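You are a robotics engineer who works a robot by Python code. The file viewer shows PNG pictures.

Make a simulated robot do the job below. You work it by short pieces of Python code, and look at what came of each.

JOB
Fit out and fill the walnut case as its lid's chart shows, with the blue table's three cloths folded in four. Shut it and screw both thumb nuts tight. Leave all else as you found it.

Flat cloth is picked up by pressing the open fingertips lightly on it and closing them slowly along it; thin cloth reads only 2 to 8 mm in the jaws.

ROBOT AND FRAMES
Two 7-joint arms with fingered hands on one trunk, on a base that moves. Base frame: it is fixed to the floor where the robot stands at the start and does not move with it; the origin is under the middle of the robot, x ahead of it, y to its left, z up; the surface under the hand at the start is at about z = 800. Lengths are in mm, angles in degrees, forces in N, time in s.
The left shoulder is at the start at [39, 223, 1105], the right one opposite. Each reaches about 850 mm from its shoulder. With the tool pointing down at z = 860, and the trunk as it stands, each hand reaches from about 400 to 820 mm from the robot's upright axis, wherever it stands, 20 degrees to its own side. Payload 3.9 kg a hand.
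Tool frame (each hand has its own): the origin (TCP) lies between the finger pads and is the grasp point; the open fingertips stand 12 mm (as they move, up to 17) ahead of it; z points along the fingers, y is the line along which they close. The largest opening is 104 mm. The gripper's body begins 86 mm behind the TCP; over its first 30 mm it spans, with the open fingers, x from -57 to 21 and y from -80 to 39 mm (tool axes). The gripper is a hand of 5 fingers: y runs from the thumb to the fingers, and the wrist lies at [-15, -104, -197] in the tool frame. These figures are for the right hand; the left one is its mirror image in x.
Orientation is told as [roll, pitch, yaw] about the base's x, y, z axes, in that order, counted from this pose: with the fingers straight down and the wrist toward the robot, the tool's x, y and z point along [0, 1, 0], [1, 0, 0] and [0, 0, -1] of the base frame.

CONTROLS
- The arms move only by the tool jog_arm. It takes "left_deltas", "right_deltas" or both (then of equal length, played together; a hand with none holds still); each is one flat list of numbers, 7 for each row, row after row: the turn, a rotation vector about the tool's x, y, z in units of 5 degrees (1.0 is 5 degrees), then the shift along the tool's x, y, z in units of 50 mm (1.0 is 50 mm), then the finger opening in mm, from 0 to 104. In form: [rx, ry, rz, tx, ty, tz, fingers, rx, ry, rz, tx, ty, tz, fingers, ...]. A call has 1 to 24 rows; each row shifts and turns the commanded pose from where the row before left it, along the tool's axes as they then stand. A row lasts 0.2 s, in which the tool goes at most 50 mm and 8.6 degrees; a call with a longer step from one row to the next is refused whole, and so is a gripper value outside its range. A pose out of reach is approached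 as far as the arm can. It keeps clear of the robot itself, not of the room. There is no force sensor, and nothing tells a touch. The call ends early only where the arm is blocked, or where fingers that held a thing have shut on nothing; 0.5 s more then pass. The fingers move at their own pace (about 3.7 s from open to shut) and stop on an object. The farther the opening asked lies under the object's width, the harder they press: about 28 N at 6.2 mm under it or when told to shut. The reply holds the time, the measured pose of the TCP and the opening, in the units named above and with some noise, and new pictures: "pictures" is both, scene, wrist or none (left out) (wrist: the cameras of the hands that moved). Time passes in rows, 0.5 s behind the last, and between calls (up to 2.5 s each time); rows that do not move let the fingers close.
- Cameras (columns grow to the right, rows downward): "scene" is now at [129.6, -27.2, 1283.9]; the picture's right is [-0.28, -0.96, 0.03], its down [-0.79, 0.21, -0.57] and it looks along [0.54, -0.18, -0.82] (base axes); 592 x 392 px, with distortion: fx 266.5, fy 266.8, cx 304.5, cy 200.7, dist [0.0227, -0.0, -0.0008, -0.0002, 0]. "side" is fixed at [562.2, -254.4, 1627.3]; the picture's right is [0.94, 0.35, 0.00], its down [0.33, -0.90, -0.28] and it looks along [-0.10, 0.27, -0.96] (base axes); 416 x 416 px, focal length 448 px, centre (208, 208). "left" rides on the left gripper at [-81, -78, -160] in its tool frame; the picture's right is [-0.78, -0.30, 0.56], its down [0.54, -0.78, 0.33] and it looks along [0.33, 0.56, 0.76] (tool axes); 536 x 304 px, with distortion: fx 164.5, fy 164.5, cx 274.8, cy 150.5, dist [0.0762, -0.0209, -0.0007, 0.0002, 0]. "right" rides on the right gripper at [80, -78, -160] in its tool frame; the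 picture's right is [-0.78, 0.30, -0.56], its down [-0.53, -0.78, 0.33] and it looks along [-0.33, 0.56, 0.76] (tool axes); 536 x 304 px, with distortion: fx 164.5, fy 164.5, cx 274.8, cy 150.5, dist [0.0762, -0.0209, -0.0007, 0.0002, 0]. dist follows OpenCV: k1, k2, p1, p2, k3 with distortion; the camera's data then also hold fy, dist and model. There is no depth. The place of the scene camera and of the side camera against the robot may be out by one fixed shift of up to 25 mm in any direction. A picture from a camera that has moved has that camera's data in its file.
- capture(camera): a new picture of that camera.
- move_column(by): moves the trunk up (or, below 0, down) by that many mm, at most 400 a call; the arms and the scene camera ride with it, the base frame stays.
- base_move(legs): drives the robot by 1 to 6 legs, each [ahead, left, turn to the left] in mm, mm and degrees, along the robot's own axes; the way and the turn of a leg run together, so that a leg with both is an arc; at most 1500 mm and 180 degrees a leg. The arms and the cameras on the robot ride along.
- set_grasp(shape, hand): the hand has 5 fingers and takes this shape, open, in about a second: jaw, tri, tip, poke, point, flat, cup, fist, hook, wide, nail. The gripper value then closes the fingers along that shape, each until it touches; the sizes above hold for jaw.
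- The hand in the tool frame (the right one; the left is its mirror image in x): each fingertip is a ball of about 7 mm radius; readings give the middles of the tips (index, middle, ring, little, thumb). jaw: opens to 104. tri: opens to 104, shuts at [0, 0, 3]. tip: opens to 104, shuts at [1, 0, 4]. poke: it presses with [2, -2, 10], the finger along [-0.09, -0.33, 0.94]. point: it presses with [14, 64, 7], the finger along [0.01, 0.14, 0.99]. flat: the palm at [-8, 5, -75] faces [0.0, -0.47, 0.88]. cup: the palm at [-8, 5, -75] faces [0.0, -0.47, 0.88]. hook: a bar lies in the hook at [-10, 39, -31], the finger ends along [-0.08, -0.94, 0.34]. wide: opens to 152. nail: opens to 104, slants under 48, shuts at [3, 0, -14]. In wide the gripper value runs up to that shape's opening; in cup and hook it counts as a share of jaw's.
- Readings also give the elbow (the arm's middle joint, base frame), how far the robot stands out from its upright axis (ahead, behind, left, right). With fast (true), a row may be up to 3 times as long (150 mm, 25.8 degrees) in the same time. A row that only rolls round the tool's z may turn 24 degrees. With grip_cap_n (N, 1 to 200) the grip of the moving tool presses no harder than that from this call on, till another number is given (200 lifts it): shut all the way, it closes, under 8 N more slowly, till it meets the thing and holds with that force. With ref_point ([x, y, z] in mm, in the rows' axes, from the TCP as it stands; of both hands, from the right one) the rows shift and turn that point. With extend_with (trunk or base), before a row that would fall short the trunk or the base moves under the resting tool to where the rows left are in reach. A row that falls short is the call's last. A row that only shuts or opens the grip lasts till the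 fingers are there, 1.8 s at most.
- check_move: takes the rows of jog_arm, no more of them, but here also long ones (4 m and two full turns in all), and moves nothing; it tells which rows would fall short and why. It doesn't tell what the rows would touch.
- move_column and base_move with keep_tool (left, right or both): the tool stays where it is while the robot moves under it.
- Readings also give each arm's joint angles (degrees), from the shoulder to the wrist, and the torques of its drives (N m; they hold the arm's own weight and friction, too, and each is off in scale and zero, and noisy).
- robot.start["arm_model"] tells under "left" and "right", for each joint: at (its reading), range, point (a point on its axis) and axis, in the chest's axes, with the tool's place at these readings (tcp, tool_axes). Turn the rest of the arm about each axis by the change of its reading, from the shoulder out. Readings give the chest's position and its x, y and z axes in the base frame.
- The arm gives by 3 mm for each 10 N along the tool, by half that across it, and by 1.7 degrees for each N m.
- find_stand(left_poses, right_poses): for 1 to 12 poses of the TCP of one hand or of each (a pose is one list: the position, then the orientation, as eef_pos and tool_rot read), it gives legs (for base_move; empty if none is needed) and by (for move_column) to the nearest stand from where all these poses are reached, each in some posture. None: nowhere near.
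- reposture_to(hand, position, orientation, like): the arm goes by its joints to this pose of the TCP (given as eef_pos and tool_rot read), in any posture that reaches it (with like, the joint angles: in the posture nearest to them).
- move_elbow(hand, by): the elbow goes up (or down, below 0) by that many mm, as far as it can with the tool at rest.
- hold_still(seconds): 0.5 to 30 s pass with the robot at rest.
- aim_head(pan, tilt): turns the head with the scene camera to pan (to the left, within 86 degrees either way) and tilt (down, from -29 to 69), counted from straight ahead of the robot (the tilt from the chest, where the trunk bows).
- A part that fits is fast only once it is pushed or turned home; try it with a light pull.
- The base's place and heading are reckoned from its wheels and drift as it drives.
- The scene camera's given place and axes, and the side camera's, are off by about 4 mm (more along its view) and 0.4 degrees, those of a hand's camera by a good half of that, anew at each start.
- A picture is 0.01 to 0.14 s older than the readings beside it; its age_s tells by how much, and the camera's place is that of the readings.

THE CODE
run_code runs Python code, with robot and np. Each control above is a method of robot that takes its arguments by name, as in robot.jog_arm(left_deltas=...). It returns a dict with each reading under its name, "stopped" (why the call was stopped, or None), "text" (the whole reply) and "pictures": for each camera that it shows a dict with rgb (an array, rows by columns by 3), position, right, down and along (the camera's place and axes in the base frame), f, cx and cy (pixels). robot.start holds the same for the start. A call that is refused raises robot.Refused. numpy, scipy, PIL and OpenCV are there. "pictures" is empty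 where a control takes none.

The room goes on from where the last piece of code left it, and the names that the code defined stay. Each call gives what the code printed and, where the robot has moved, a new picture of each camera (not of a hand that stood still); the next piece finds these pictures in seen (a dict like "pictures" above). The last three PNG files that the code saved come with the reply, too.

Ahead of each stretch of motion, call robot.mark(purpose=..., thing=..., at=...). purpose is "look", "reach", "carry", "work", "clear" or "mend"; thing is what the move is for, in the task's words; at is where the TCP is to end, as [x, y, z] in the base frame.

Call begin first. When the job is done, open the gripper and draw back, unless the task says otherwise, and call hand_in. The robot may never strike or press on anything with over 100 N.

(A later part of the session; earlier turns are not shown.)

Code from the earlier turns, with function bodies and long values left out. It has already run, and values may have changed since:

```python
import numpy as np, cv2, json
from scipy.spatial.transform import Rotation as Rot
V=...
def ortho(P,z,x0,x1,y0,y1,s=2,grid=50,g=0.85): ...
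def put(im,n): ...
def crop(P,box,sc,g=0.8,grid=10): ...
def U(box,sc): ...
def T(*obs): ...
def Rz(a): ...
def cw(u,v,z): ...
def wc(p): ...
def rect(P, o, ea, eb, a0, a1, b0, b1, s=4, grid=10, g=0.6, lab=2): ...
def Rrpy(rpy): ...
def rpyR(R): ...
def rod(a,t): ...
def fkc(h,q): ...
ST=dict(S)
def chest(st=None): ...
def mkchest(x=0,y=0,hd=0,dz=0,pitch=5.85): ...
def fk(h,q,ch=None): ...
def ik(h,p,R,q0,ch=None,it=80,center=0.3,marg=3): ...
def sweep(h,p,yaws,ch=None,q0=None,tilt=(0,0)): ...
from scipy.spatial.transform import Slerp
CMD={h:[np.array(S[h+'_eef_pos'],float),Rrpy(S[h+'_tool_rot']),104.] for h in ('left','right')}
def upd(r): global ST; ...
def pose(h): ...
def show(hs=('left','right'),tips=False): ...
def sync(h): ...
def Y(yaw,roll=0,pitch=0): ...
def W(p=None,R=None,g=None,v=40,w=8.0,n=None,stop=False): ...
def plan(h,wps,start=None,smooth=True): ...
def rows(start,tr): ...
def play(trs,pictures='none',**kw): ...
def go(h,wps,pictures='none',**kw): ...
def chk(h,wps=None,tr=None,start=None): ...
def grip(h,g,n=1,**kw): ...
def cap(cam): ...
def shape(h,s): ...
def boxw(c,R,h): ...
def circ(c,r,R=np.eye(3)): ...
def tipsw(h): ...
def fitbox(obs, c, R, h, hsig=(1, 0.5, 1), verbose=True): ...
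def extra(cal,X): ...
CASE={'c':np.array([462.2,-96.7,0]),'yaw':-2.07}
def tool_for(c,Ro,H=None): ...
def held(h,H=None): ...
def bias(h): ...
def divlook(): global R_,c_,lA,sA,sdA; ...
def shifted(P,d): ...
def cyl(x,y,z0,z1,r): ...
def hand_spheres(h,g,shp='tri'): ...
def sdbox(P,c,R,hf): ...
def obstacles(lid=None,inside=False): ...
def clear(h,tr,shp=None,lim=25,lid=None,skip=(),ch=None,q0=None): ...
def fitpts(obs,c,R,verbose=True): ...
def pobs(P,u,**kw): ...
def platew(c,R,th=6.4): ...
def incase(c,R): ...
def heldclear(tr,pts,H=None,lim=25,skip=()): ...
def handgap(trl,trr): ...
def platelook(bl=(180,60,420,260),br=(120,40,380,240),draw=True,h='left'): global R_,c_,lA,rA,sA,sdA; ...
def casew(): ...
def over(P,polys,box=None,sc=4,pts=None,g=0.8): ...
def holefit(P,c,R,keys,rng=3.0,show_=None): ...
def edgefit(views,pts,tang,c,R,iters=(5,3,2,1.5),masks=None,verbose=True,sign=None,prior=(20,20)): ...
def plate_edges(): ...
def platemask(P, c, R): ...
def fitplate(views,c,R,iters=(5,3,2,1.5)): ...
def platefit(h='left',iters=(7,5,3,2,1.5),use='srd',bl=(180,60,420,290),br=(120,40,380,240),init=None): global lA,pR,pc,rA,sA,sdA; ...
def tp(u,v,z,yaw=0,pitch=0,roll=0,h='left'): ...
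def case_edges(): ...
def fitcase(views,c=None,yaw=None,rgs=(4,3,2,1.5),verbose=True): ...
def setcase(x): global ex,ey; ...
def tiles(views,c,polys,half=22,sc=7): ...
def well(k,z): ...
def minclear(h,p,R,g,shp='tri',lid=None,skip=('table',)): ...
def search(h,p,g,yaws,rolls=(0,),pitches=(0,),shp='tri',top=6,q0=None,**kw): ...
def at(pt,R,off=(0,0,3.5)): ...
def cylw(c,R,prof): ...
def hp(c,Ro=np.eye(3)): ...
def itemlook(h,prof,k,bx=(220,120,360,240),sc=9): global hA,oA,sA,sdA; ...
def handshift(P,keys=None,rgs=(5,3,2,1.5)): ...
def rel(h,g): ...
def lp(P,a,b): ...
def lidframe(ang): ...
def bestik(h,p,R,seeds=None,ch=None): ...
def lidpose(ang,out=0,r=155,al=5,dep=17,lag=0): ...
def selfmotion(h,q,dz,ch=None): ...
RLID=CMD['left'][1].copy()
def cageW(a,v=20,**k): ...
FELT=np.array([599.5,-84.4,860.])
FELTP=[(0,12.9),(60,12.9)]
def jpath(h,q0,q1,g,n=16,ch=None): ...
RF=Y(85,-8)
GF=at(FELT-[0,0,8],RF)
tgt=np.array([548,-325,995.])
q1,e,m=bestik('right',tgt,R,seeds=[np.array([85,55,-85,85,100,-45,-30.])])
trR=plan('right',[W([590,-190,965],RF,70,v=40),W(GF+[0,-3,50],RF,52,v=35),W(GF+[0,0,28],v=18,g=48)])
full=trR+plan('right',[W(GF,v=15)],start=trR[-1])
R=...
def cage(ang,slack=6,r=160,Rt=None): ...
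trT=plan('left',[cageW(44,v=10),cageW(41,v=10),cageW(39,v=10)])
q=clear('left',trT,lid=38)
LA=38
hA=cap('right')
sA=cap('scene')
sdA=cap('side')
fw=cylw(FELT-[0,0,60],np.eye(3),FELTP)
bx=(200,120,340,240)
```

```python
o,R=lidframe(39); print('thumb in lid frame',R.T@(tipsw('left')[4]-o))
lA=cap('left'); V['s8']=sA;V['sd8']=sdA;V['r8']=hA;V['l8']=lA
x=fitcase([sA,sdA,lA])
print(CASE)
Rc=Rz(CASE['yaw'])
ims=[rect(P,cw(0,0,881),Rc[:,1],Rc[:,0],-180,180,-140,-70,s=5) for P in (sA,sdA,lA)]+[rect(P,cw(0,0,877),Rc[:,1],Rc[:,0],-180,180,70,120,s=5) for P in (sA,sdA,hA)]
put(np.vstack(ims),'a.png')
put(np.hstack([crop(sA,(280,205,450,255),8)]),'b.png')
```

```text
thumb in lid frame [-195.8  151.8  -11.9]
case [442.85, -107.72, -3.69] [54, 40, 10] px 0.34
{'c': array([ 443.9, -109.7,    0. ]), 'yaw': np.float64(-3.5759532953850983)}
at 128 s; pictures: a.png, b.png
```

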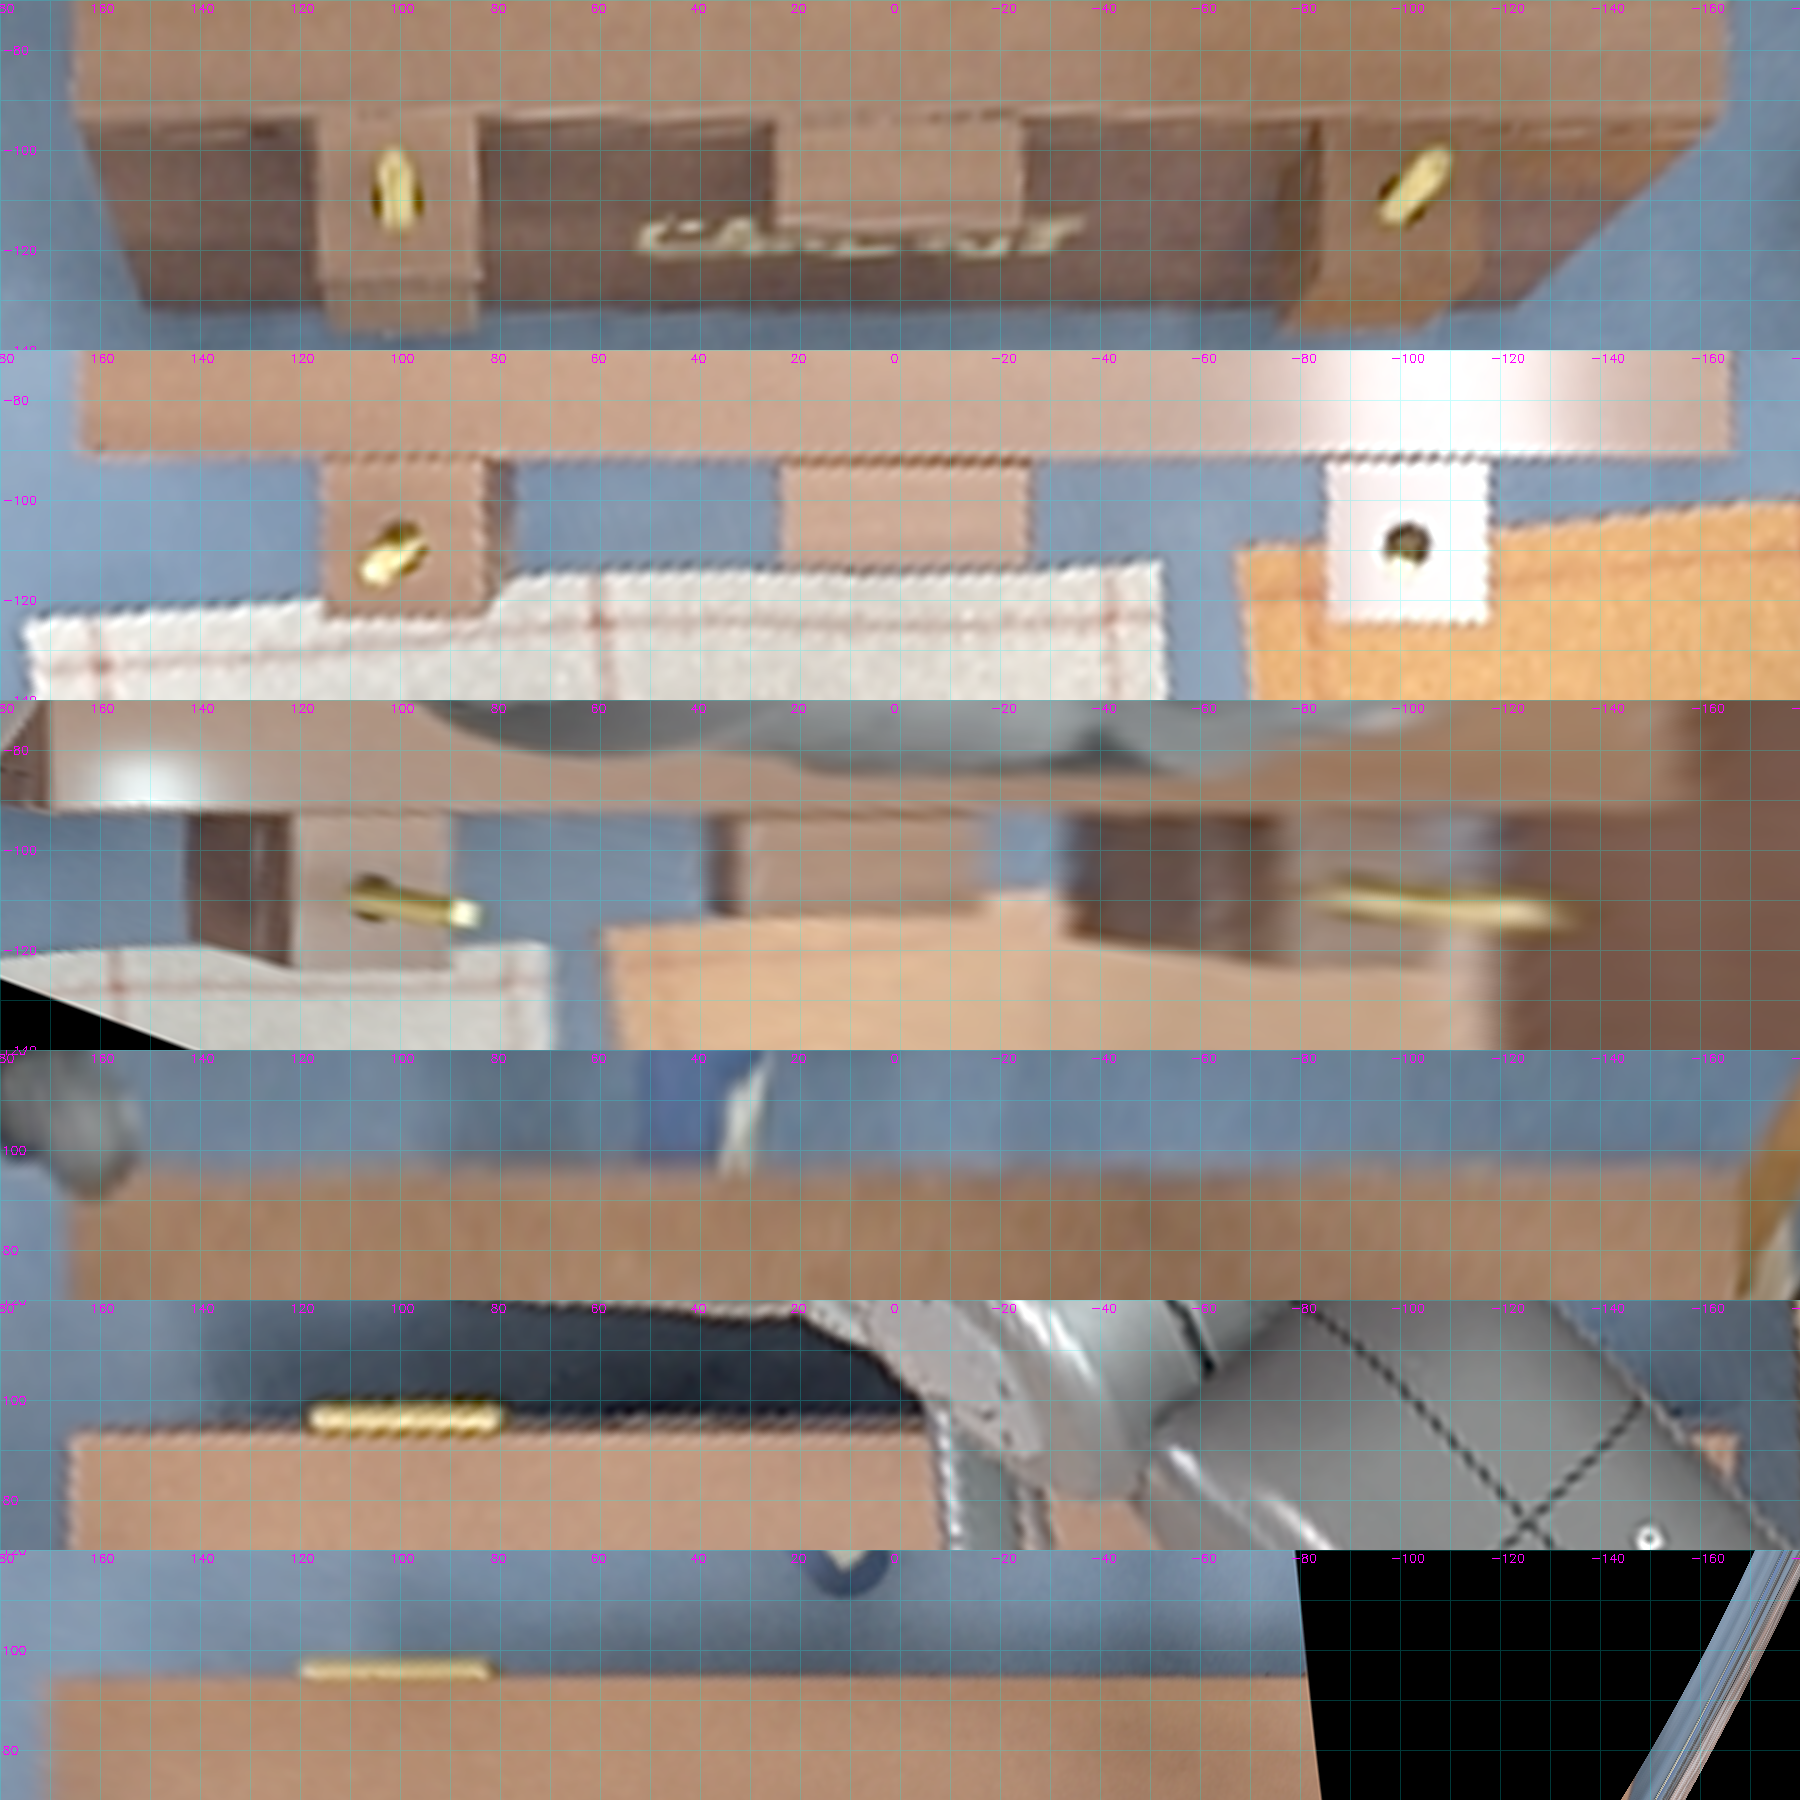

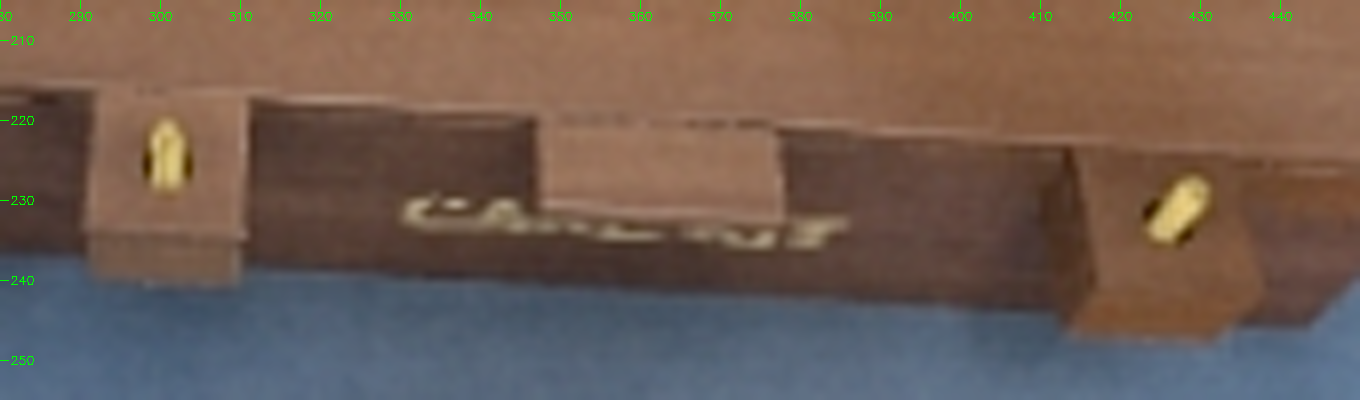

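```python
def lidframe(ang):
    R=Rz(CASE['yaw'])@Rot.from_euler('y',ang,degrees=True).as_matrix(); return cw(96.3,0,873.6),R
LIDA=102.0
def tabpose(ang,tilt=None,r=201.5,n=1.6,h='left',up=0,b=(-1.5,0.5,1.1)):
    o,R=lidframe(ang); tilt=(5+ang*0.17) if tilt is None else tilt
    Rt=Rz(CASE['yaw'])@Rot.from_euler('y',-tilt,degrees=True).as_matrix()@Y(-90 if h=='left' else 90)
    return at(o+R@np.array([-r,0,n]),Rt,off=(-1 if h=='left' else 1,0,3.5))+[0,0,up]-np.array(b),Rt
pT,RT_=tabpose(0)
Rm=Slerp([0,1],Rot.from_matrix([CMD['left'][1],RT_]))
trA=plan('left',[W([385,-10,975],Rm(0.5).as_matrix(),85),W(pT+[-3,5,55],RT_,72),W(pT+[0,0,22],v=18)],start=[CMD['left'][0],CMD['left'][1],104.])
trB=plan('left',[W(pT,v=12)],start=trA[-1])
trC=plan('left',[W(*tabpose(a),40,v=22,n=0.01) for a in np.arange(6,102.1,6)],start=trB[-1])
print(len(trA),len(trC))
q=clear('left',trA+trB,shp='tip',lid=0); print(np.round(fk('left',q)[2][3:6]))
for a in (0,20,40,60,80,102):
    p,R=tabpose(a); q,e,m=ik('left',p,R,q); print(a,p,round(e),round(m),np.round(q),np.round(fk('left',q)[2][3]),[x for x in minclear('left',p,R,50,'tip',lid=a) if x[1]!='lugs'][:3])
print(chk('left',tr=trA+trB)); print(chk('left',tr=trA[::2]+trB[-1:]+trC))
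WAIT=np.array([470,-372,955.]); RW=Y(38,-8)
trR=plan('right',[W(GF+[0,-3,45],v=20),W([590,-190,965],v=40),W([540,-320,975],Y(55,-8)),W(WAIT,RW,v=30)],start=[GF,RF,12.])
q=clear('right',trR,lid=0); print(len(trR)); handgap(trA,trR); handgap(trC,trR[-1:])
for a in (20,50,80,102): clear('right',trR[-1:],lid=a,q0=q,lim=60)
```

```text
20 18
ik err 0.0 margin 22 end q [ 80.  17. -80. 113.  73. -64.  -0.] {'lid': (3.5, 'thumb', 22), 'lugs': (-10.9, 'finger', 22), 'crate': (14.3, 'elbow', 3), 'front': (3.3, 'thumb', 23), 'studR': (23.1, 'finger', 23)}
[[ 348.  299. 1021.]
 [ 360.  202. 1036.]
 [ 345.    1. 1075.]]
0 [ 341.1 -103.7  877.7] 0 31 [ 80.  17. -80. 113.  73. -64.  -0.] [ 348.  299. 1021.] [(3.3, 'front', 'thumb'), (3.5, 'lid', 'thumb'), (24.8, 'div', 'finger')]
20 [ 353.6 -104.5  946.5] 0 31 [ 87.  15. -74. 113.  79. -69.   0.] [ 358.  293. 1064.] [(3.5, 'lid', 'thumb'), (61.9, 'front', 'finger'), (62.8, 'studR', 'finger')]
40 [ 388.8 -106.7 1006.9] 0 37 [ 94.  14. -70. 106.  84. -72.  -5.] [ 362.  284. 1101.] [(3.9, 'lid', 'thumb'), (117.8, 'studR', 'finger'), (119.5, 'studL', 'thumb')]
60 [ 442.4 -110.  1051.4] 0 34 [ 98.  11. -67.  94.  88. -74. -15.] [ 364.  271. 1127.] [(4.5, 'lid', 'thumb'), (165.9, 'beam', 'curled'), (171.2, 'div', 'finger')]
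80 [ 508.  -114.1 1074.9] 0 31 [101.   8. -68.  79.  90. -73. -27.] [ 364.  252. 1146.] [(4.5, 'lid', 'finger'), (103.4, 'beam', 'curled'), (125.4, 'wall', 'curled')]
102 [ 584.5 -118.9 1072.9] 0 26 [105.   3. -74.  60.  96. -67. -43.] [ 363.  222. 1164.] [(4.7, 'lid', 'finger'), (30.5, 'beam', 'curled'), (52.5, 'wall', 'curled')]
every row is in reach
left fingertips at the last pose, as now bent (base frame): [[329.0, -141.0, 874.0], [347.0, -142.0, 875.0], [360.0, -97.0, 936.0], [371.0, -97.0, 944.0], [341.0, -63.0, 876.0]]
left hand would fall short: row 22, 23, 24 (row 22: the arm would meet the other arm; short by 28.0 mm and 1.0 degrees; the last pose is in reach with the trunk moved by -50.0 mm; with extend_with the robot looks for a place from which the rows are in reach)
left fingertips at the last pose, as now bent (base frame): [[574.0, -156.0, 1067.0], [591.0, -157.0, 1074.0], [586.0, -112.0, 1134.0], [593.0, -111.0, 1145.0], [586.0, -78.0, 1071.0]]
ik err 0.0 margin 35 end q [ 93.  82. -78. 109.  93. -61. -14.] {'wall': (21.3, 'curled', 1), 'beam': (19.4, 'wrist', 2)}
14
hands (110, 'finger', 'finger', 1)
hands (160, 'finger', 'cam', 7)
ik err 0.0 margin 35 end q [ 93.  82. -78. 109.  93. -61. -14.] {}
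ik err 0.0 margin 35 end q [ 93.  82. -78. 109.  93. -61. -14.] {}
ik err 0.0 margin 35 end q [ 93.  82. -78. 109.  93. -61. -14.] {'lid': (43.8, 'finger', 0)}
ik err 0.0 margin 35 end q [ 93.  82. -78. 109.  93. -61. -14.] {}
at 128 s; pictures: scene, side
```

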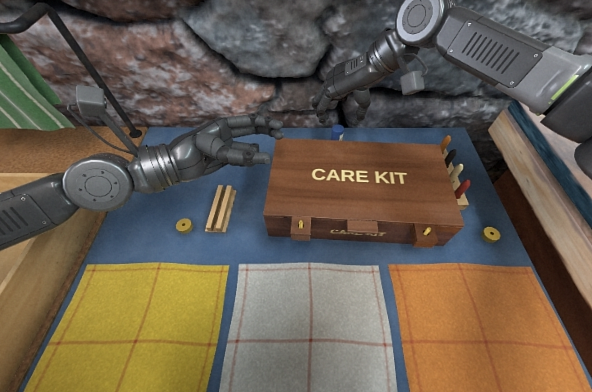

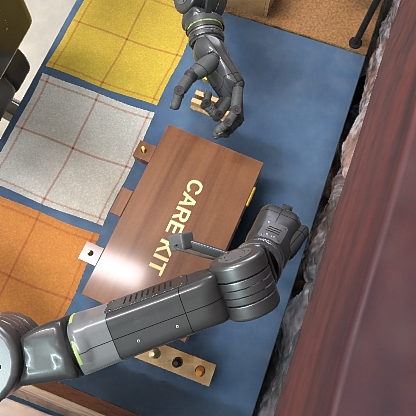

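```python
GF2=GF+[0.5,0.7,0]
go('right',[W(GF2,RF,40,v=12)])
grip('right',12,1,grip_cap_n=8); show('right',True)
hA=cap('right')
put(np.hstack([crop(hA,bx,7,0.65),over(hA,fw,bx,7,pts=tipsw('right'),g=0.65)]),'a.png')
```

```text
right t 131.2 [599.2, -83.7, 855.3] [-8.0, 0.0, 84.9] gap 18.4 | cmd [599.5 -83.7 855.5] [-8.  0. 85.] 12 | q [84.4, 29.0, -79.5, 69.6, 102.6, -60.8, -54.0] elbow [330.0, -364.9, 1052.0]
   tips [[9.1, 15.4, 5.0], [-8.7, 16.2, 3.3], [-24.6, -7.3, -60.5], [-36.7, -8.0, -66.4], [-0.6, -18.1, 2.5]] torques [16.44, 1.11, 8.63, 1.44, 0.6, 0.55, -0.01]
at 131 s; pictures: scene, right, side, a.png
```

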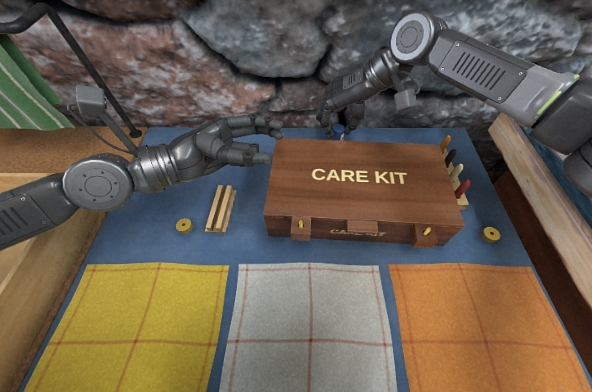

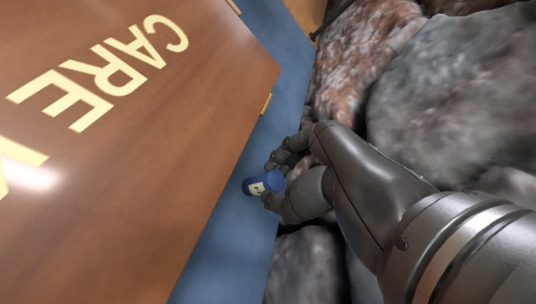

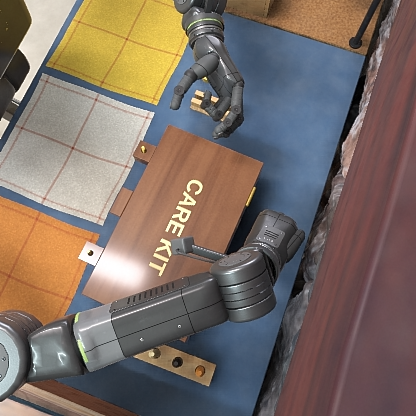

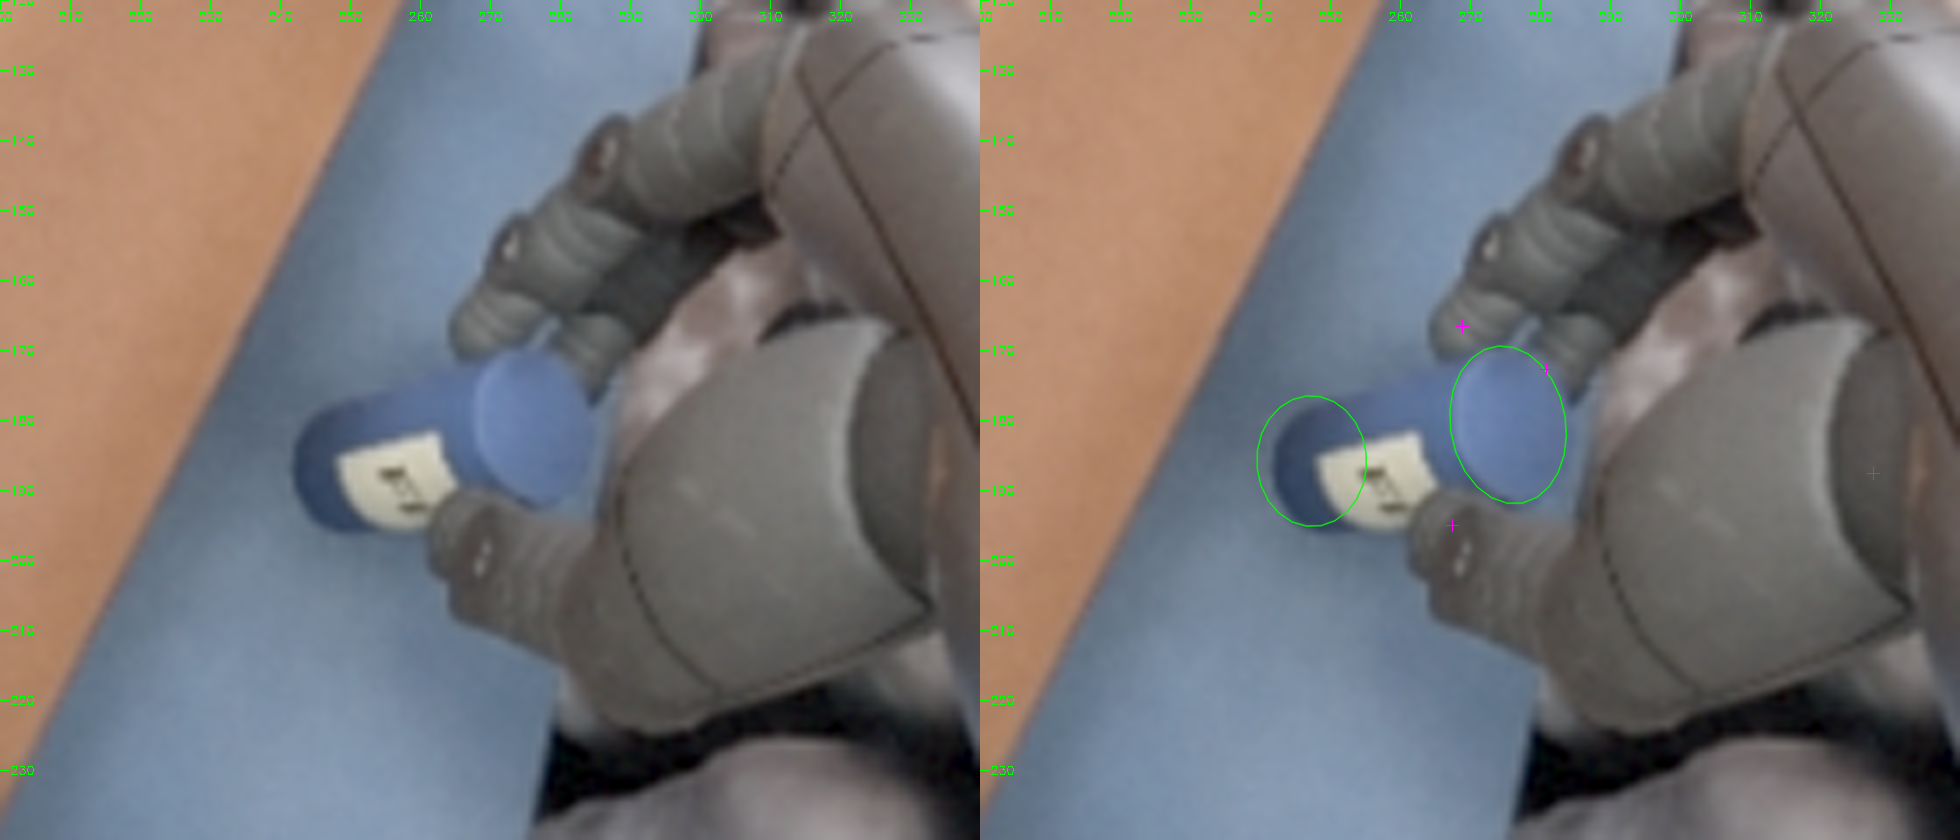

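```python
p,R=pose('right'); HOLD=(R.T@(FELT+[0.8,-0.8,-60]-p),R.T)
robot.mark(purpose='mend',thing='lid that fell shut (reopen it by its tab); felt roll lifted clear',at=[float(x) for x in pT])
shape('left','tip')
trA=plan('left',[W([395,-10,1000],Rm(0.5).as_matrix(),85),W(pT+[-3,5,55],RT_,72),W(pT+[0,0,22],v=18)])
clear('left',trA,lid=0)
trR=plan('right',[W(GF+[0,-3,50],v=20),W([590,-190,970],v=40),W([540,-320,975],Y(55,-8)),W(WAIT,RW,v=30)])
play({'left':trA,'right':trR}); show(tips=True); print(bias('left')[0])
hA=cap('left'); sA=cap('scene'); oA=cap('right'); sdA=cap('side')
o,R=lidframe(0); tabw=boxw(o+R@np.array([-199.3,0,2.3]),R,np.array([11,25,2.4]))
bl=(220,120,360,240)
put(np.hstack([crop(hA,bl,7,0.65),over(hA,tabw+casew(),bl,7,pts=tipsw('left'),g=0.65)]),'a.png')
c_,R_=held('right')
put(np.hstack([over(oA,cylw(c_,R_,FELTP),(220,140,320,230),9,pts=tipsw('right'),g=0.65),over(sA,tabw,(310,170,410,260),9,pts=tipsw('left'))]),'b.png')
print([wc(t) for t in tipsw('left')])
```

```text
ik err 0.0 margin 22 end q [ 82.  16. -78. 114.  76. -66.   0.] {'lid': (12.0, 'thumb', 19), 'lugs': (7.9, 'finger', 19), 'crate': (18.8, 'elbow', 3), 'front': (18.1, 'thumb', 19)}
left t 137.5 [338.8, -103.2, 901.3] [4.9, 0.0, -93.5] gap 74.4 | cmd [ 341.1 -103.7  899.7] [  5.    0.  -93.6] 72.0 | q [82.3, 16.8, -77.7, 114.6, 75.9, -65.8, 0.8] elbow [350.0, 299.0, 1036.0]
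   tips [[0.1, 43.2, 4.0], [8.1, -4.1, -46.2], [24.5, -7.1, -54.6], [37.4, -7.2, -60.7], [0.9, -44.2, 3.1]] torques [13.48, -0.39, 6.49, 1.16, -0.04, 0.78, 0.05]
right t 137.5 [470.4, -371.9, 955.4] [-7.8, 0.0, 38.0] gap 18.9 | cmd [ 470. -372.  955.] [-8.  0. 38.] 12.0 | q [90.9, 81.7, -75.7, 109.0, 92.7, -61.5, -13.3] elbow [105.0, -544.0, 1105.0]
   tips [[9.3, 15.0, 4.0], [-8.7, 16.2, 3.3], [-25.6, -4.3, -65.4], [-37.0, -5.9, -69.7], [-0.6, -18.0, 3.1]] torques [8.0, 1.23, 9.09, -0.13, 0.17, 0.86, -0.06]
[-2.3  0.5  1.6]
[array([-104.8,  -43.2,  897.3]), array([-101.2,    4.1,  948. ]), array([-85.6,   7.1, 957.8]), array([-73.3,   7.2, 965. ]), array([-104.2,   44.2,  898.3])]
at 137 s; pictures: scene, right, left, side, a.png, b.png
```

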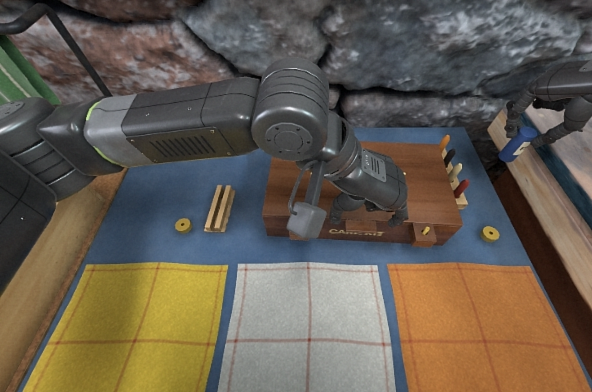

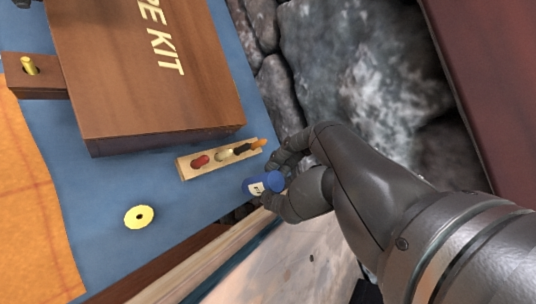

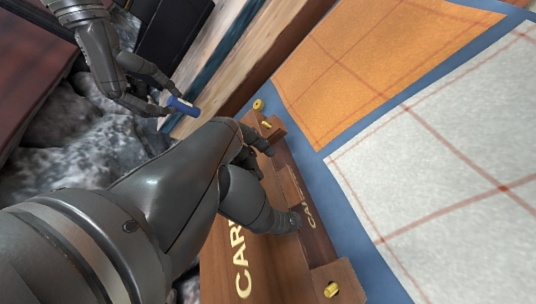

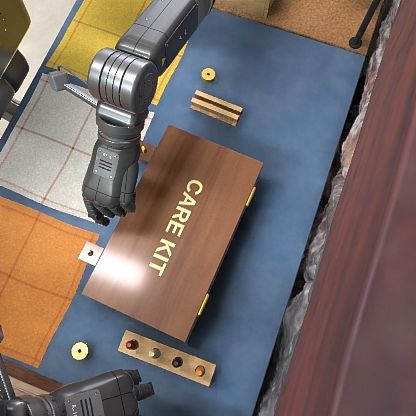

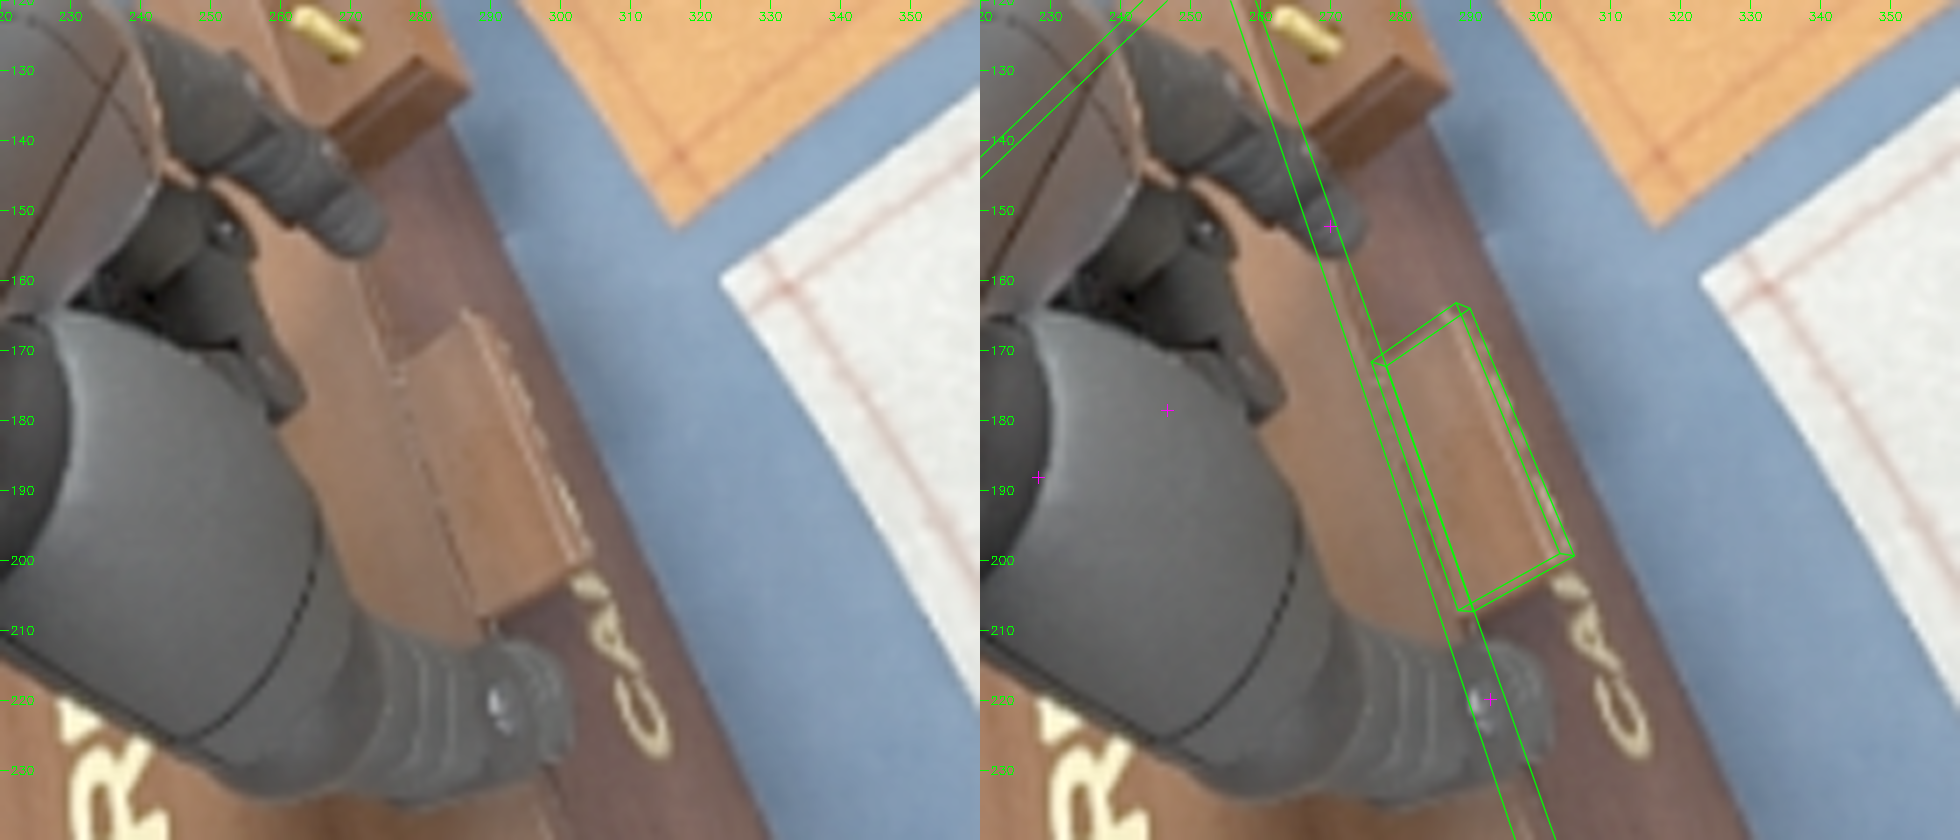

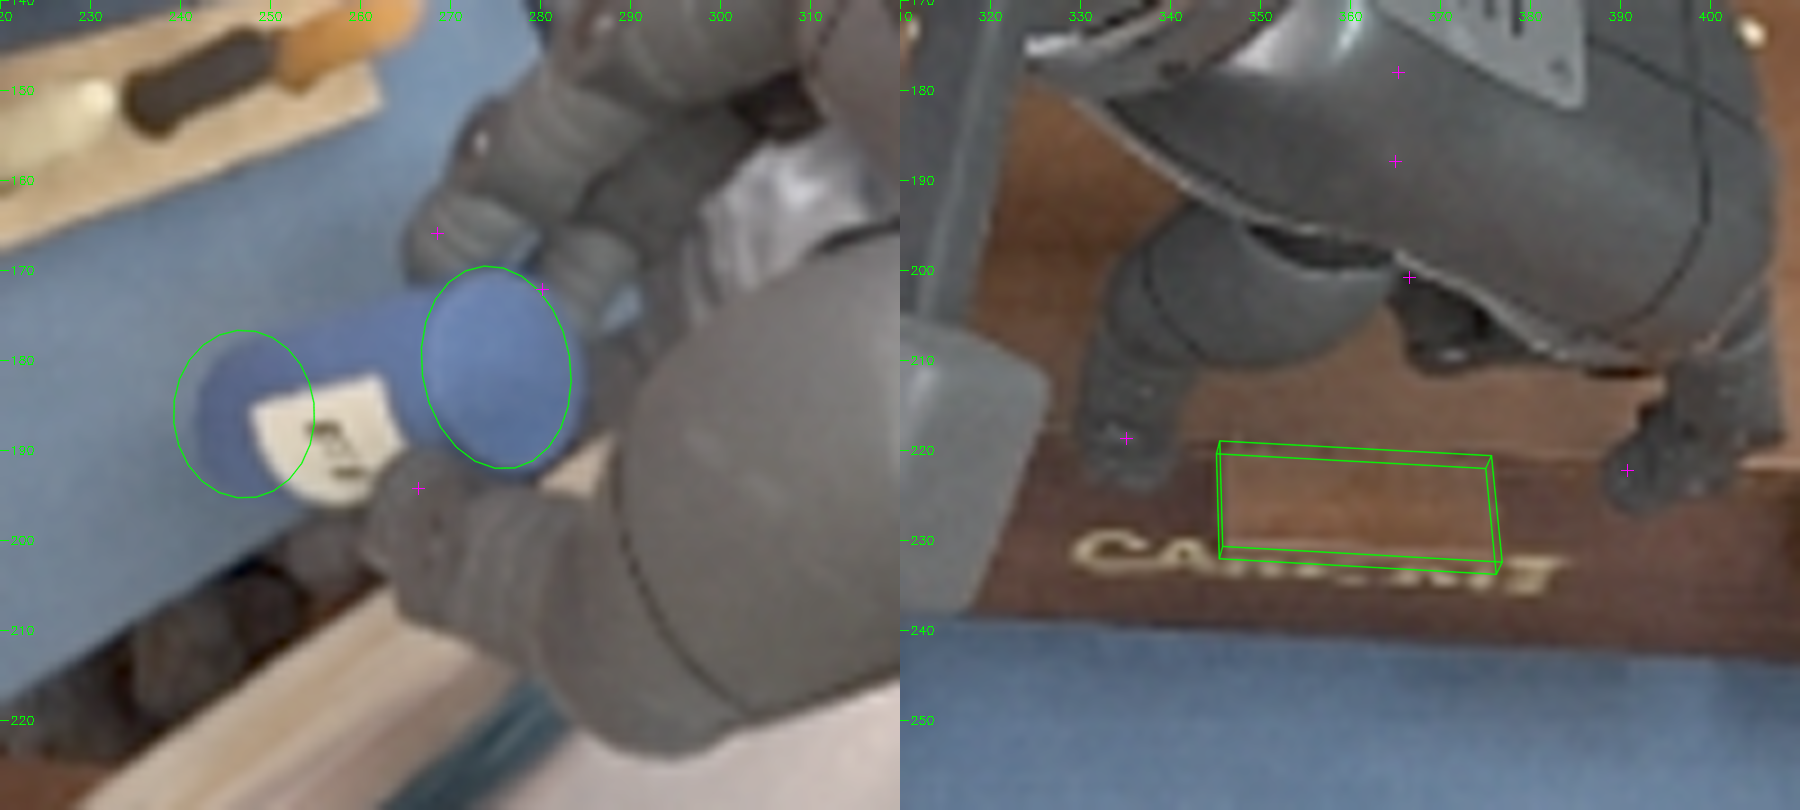

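```python
V['r9']=oA; V['l9']=hA
BT=(-2.0,-0.6,1.8)
pT,RT_=tabpose(0,b=BT)
go('left',[W(pT,RT_,60,v=10)])
grip('left',40,1,grip_cap_n=12); show('left',True); print([wc(t) for t in tipsw('left')[[0,4]]])
go('left',[W(*tabpose(a,b=BT),v=12,n=0.01) for a in (4,8,12,16,20)]); show('left',True)
hA=cap('left'); sA=cap('scene'); oA=cap('right'); sdA=cap('side')
def tabfig(a):
    o,R=lidframe(a); return boxw(o+R@np.array([-199.3,0,2.3]),R,np.array([11,25,2.4]))+boxw(o+R@np.array([-96.3,0,2.7]),R,np.array([92,165,2.7]))
put(np.hstack([crop(hA,bl,7,0.65),over(hA,tabfig(20),bl,7,pts=tipsw('left'),g=0.65)]),'a.png')
put(tiles([sA,oA],pose('left')[0],tabfig(20),45,8),'b.png')
```

```text
left t 140.2 [340.0, -102.3, 878.3] [4.9, 0.0, -93.5] gap 42.9 | cmd [ 341.6 -102.6  877. ] [  5.    0.  -93.6] 40 | q [79.8, 17.4, -79.5, 114.3, 73.3, -64.1, -0.1] elbow [346.0, 302.0, 1022.0]
   tips [[-0.5, 29.5, 4.4], [8.8, -3.9, -51.8], [24.9, -7.2, -60.2], [35.8, -7.8, -66.5], [-0.4, -31.0, 2.6]] torques [13.27, 0.34, 6.67, 2.03, 0.03, 0.66, 0.04]
[array([-104.3,  -28.6,  873.9]), array([-104.4,   31.9,  875.7])]
left t 142.2 [352.7, -103.3, 947.0] [8.3, -0.3, -93.4] gap 43.3 | cmd [ 354.1 -103.4  945.8] [  8.4   0.  -93.6] 40.0 | q [86.8, 16.3, -73.7, 114.0, 78.6, -68.9, 0.5] elbow [356.0, 296.0, 1062.0]
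   tips [[0.2, 28.2, 4.1], [9.8, -2.3, -59.2], [25.1, -3.5, -66.2], [37.3, -5.5, -69.5], [-0.4, -31.0, 2.6]] torques [14.99, -0.28, 7.16, 0.88, 0.01, 0.68, 0.02]
at 142 s; pictures: scene, left, side, a.png, b.png
```

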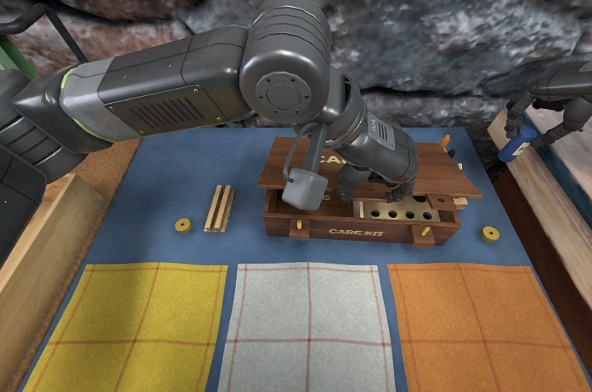

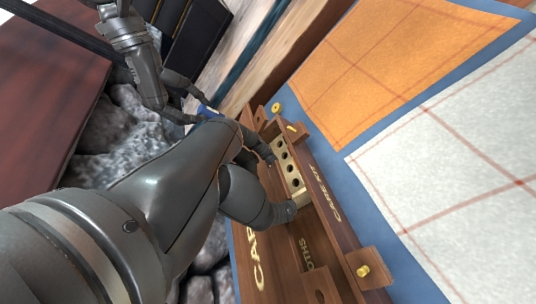

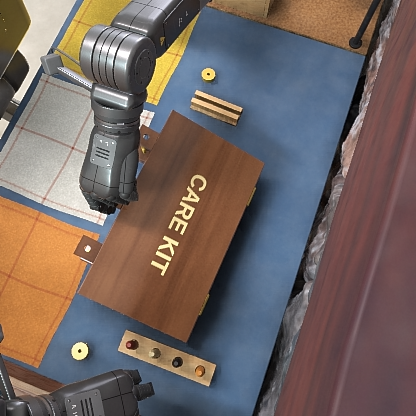

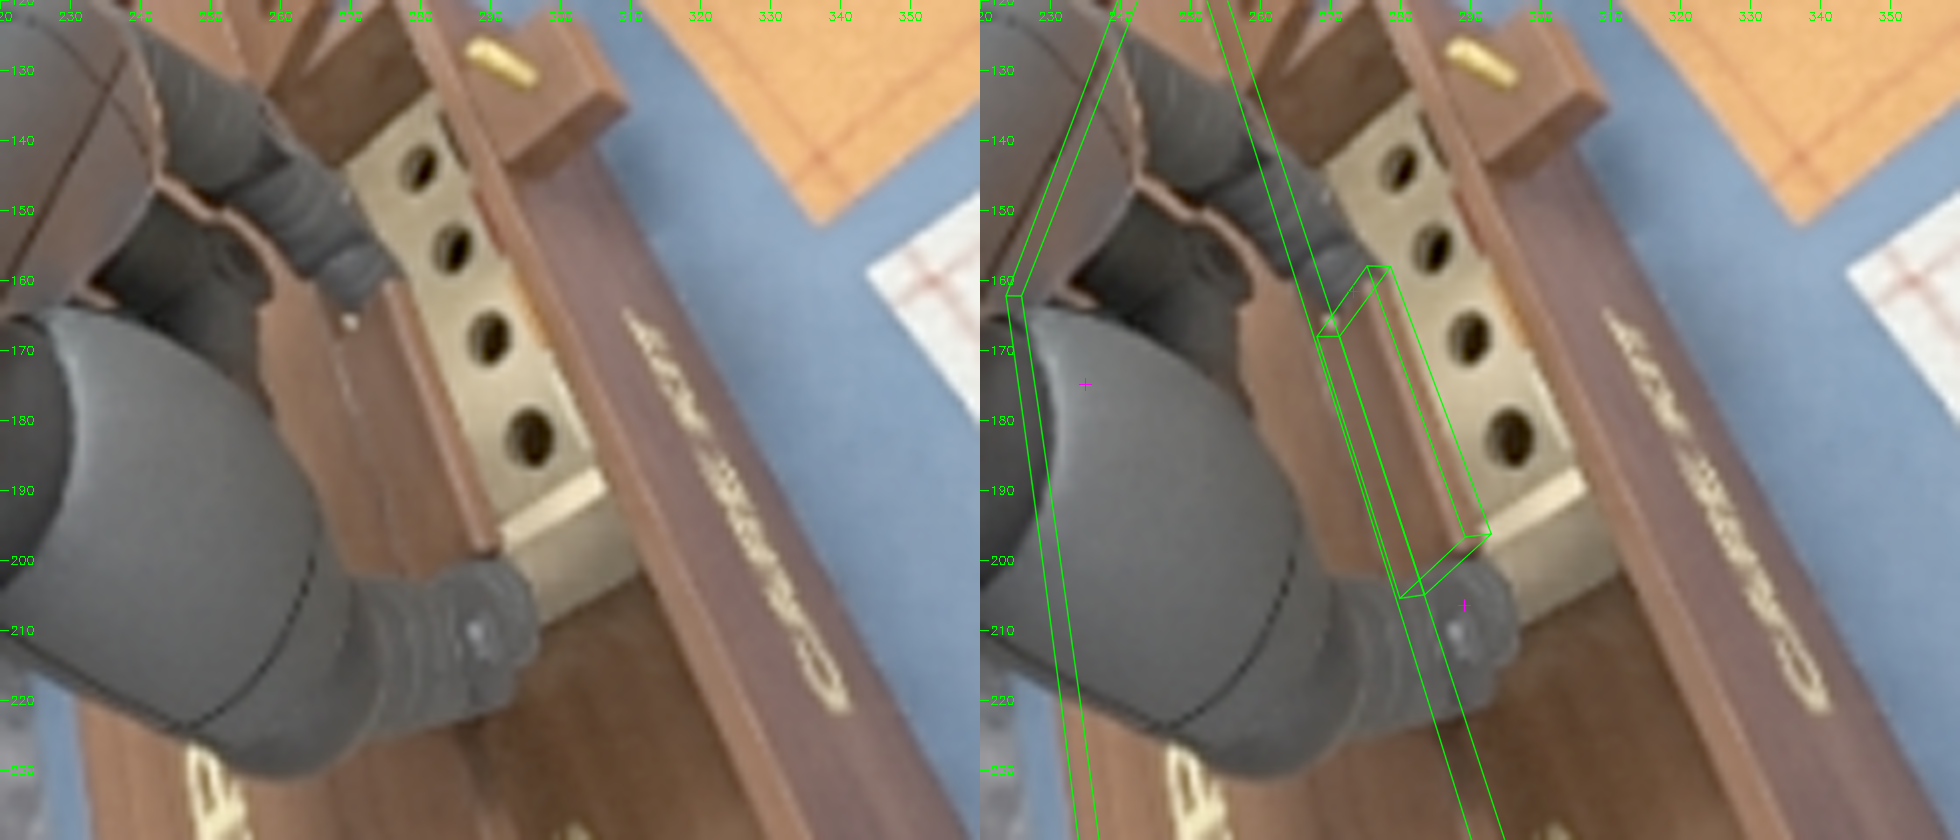

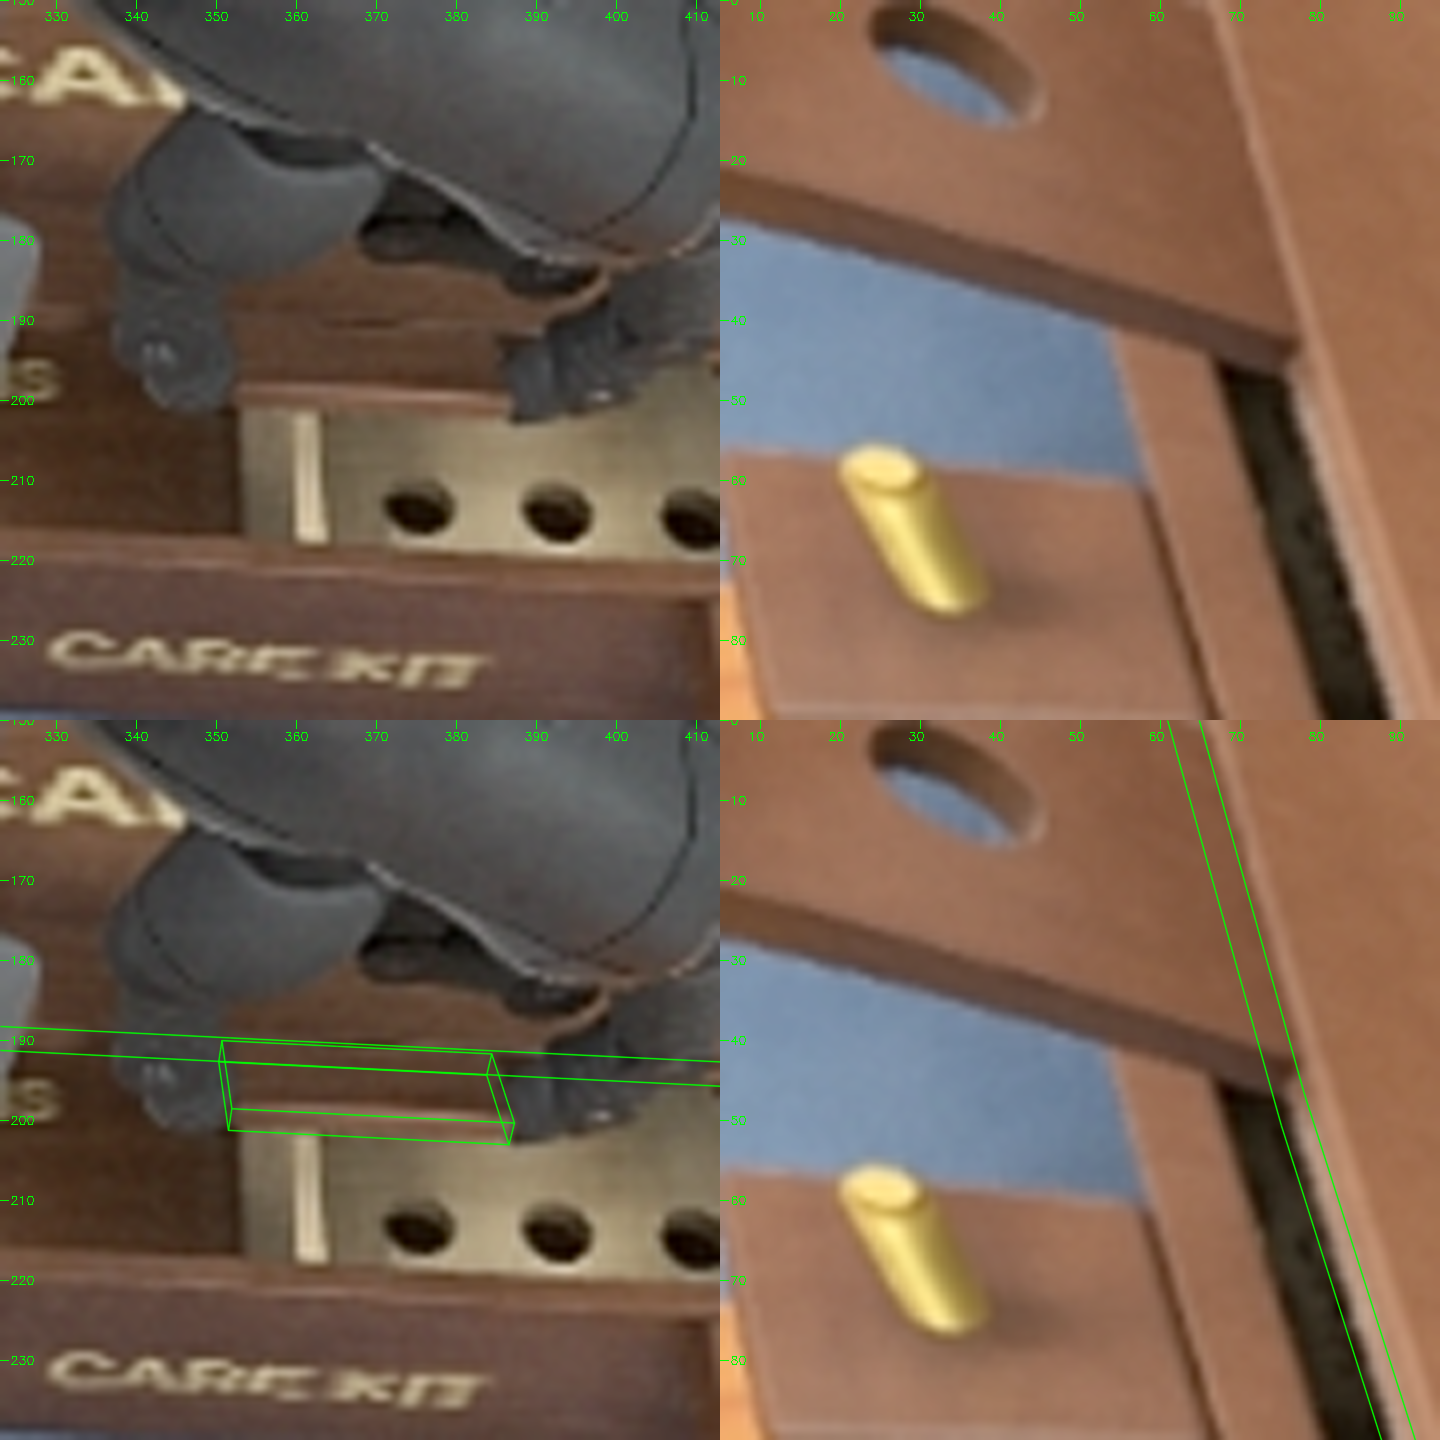

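```python
trC=plan('left',[W(*tabpose(a,b=BT),v=20 if a<92 else 9,n=0.01) for a in (25,30,35,40,45,50,55,60,65,70,75,80,85,90,95,98,100.7)])
robot.mark(purpose='mend',thing='lid (swing it open again)',at=[float(x) for x in trC[-1][0]])
print(len(trC)); play({'left':trC}); show('left',True); print(bias('left')[0])
hA=cap('left'); sA=cap('scene'); oA=cap('right'); sdA=cap('side')
put(np.hstack([crop(hA,bl,7,0.65),over(hA,tabfig(101),bl,7,pts=tipsw('left'),g=0.65)]),'a.png')
put(np.hstack([over(sA,tabfig(101)+casew(),(250,0,500,250),3),over(sdA,tabfig(101)+casew(),(80,120,330,370),3)]),'b.png')
```

```text
18
left t 146.2 [579.0, -117.0, 1073.8] [22.1, 0.2, -93.4] gap 43.3 | cmd [ 580.6 -117.5 1073.1] [ 22.1  -0.  -93.6] 40.0 | q [100.6, 2.9, -65.5, 62.8, 88.0, -72.2, -41.2] elbow [365.0, 222.0, 1143.0]
   tips [[-1.5, 27.9, 3.3], [9.8, -2.3, -59.2], [25.1, -3.5, -66.2], [37.3, -5.5, -69.5], [-0.9, -31.6, 3.1]] torques [19.29, 1.33, 6.94, 0.61, -0.17, 1.28, -0.02]
[-1.6  0.5  0.7]
at 146 s; pictures: scene, left, side, a.png, b.png
```

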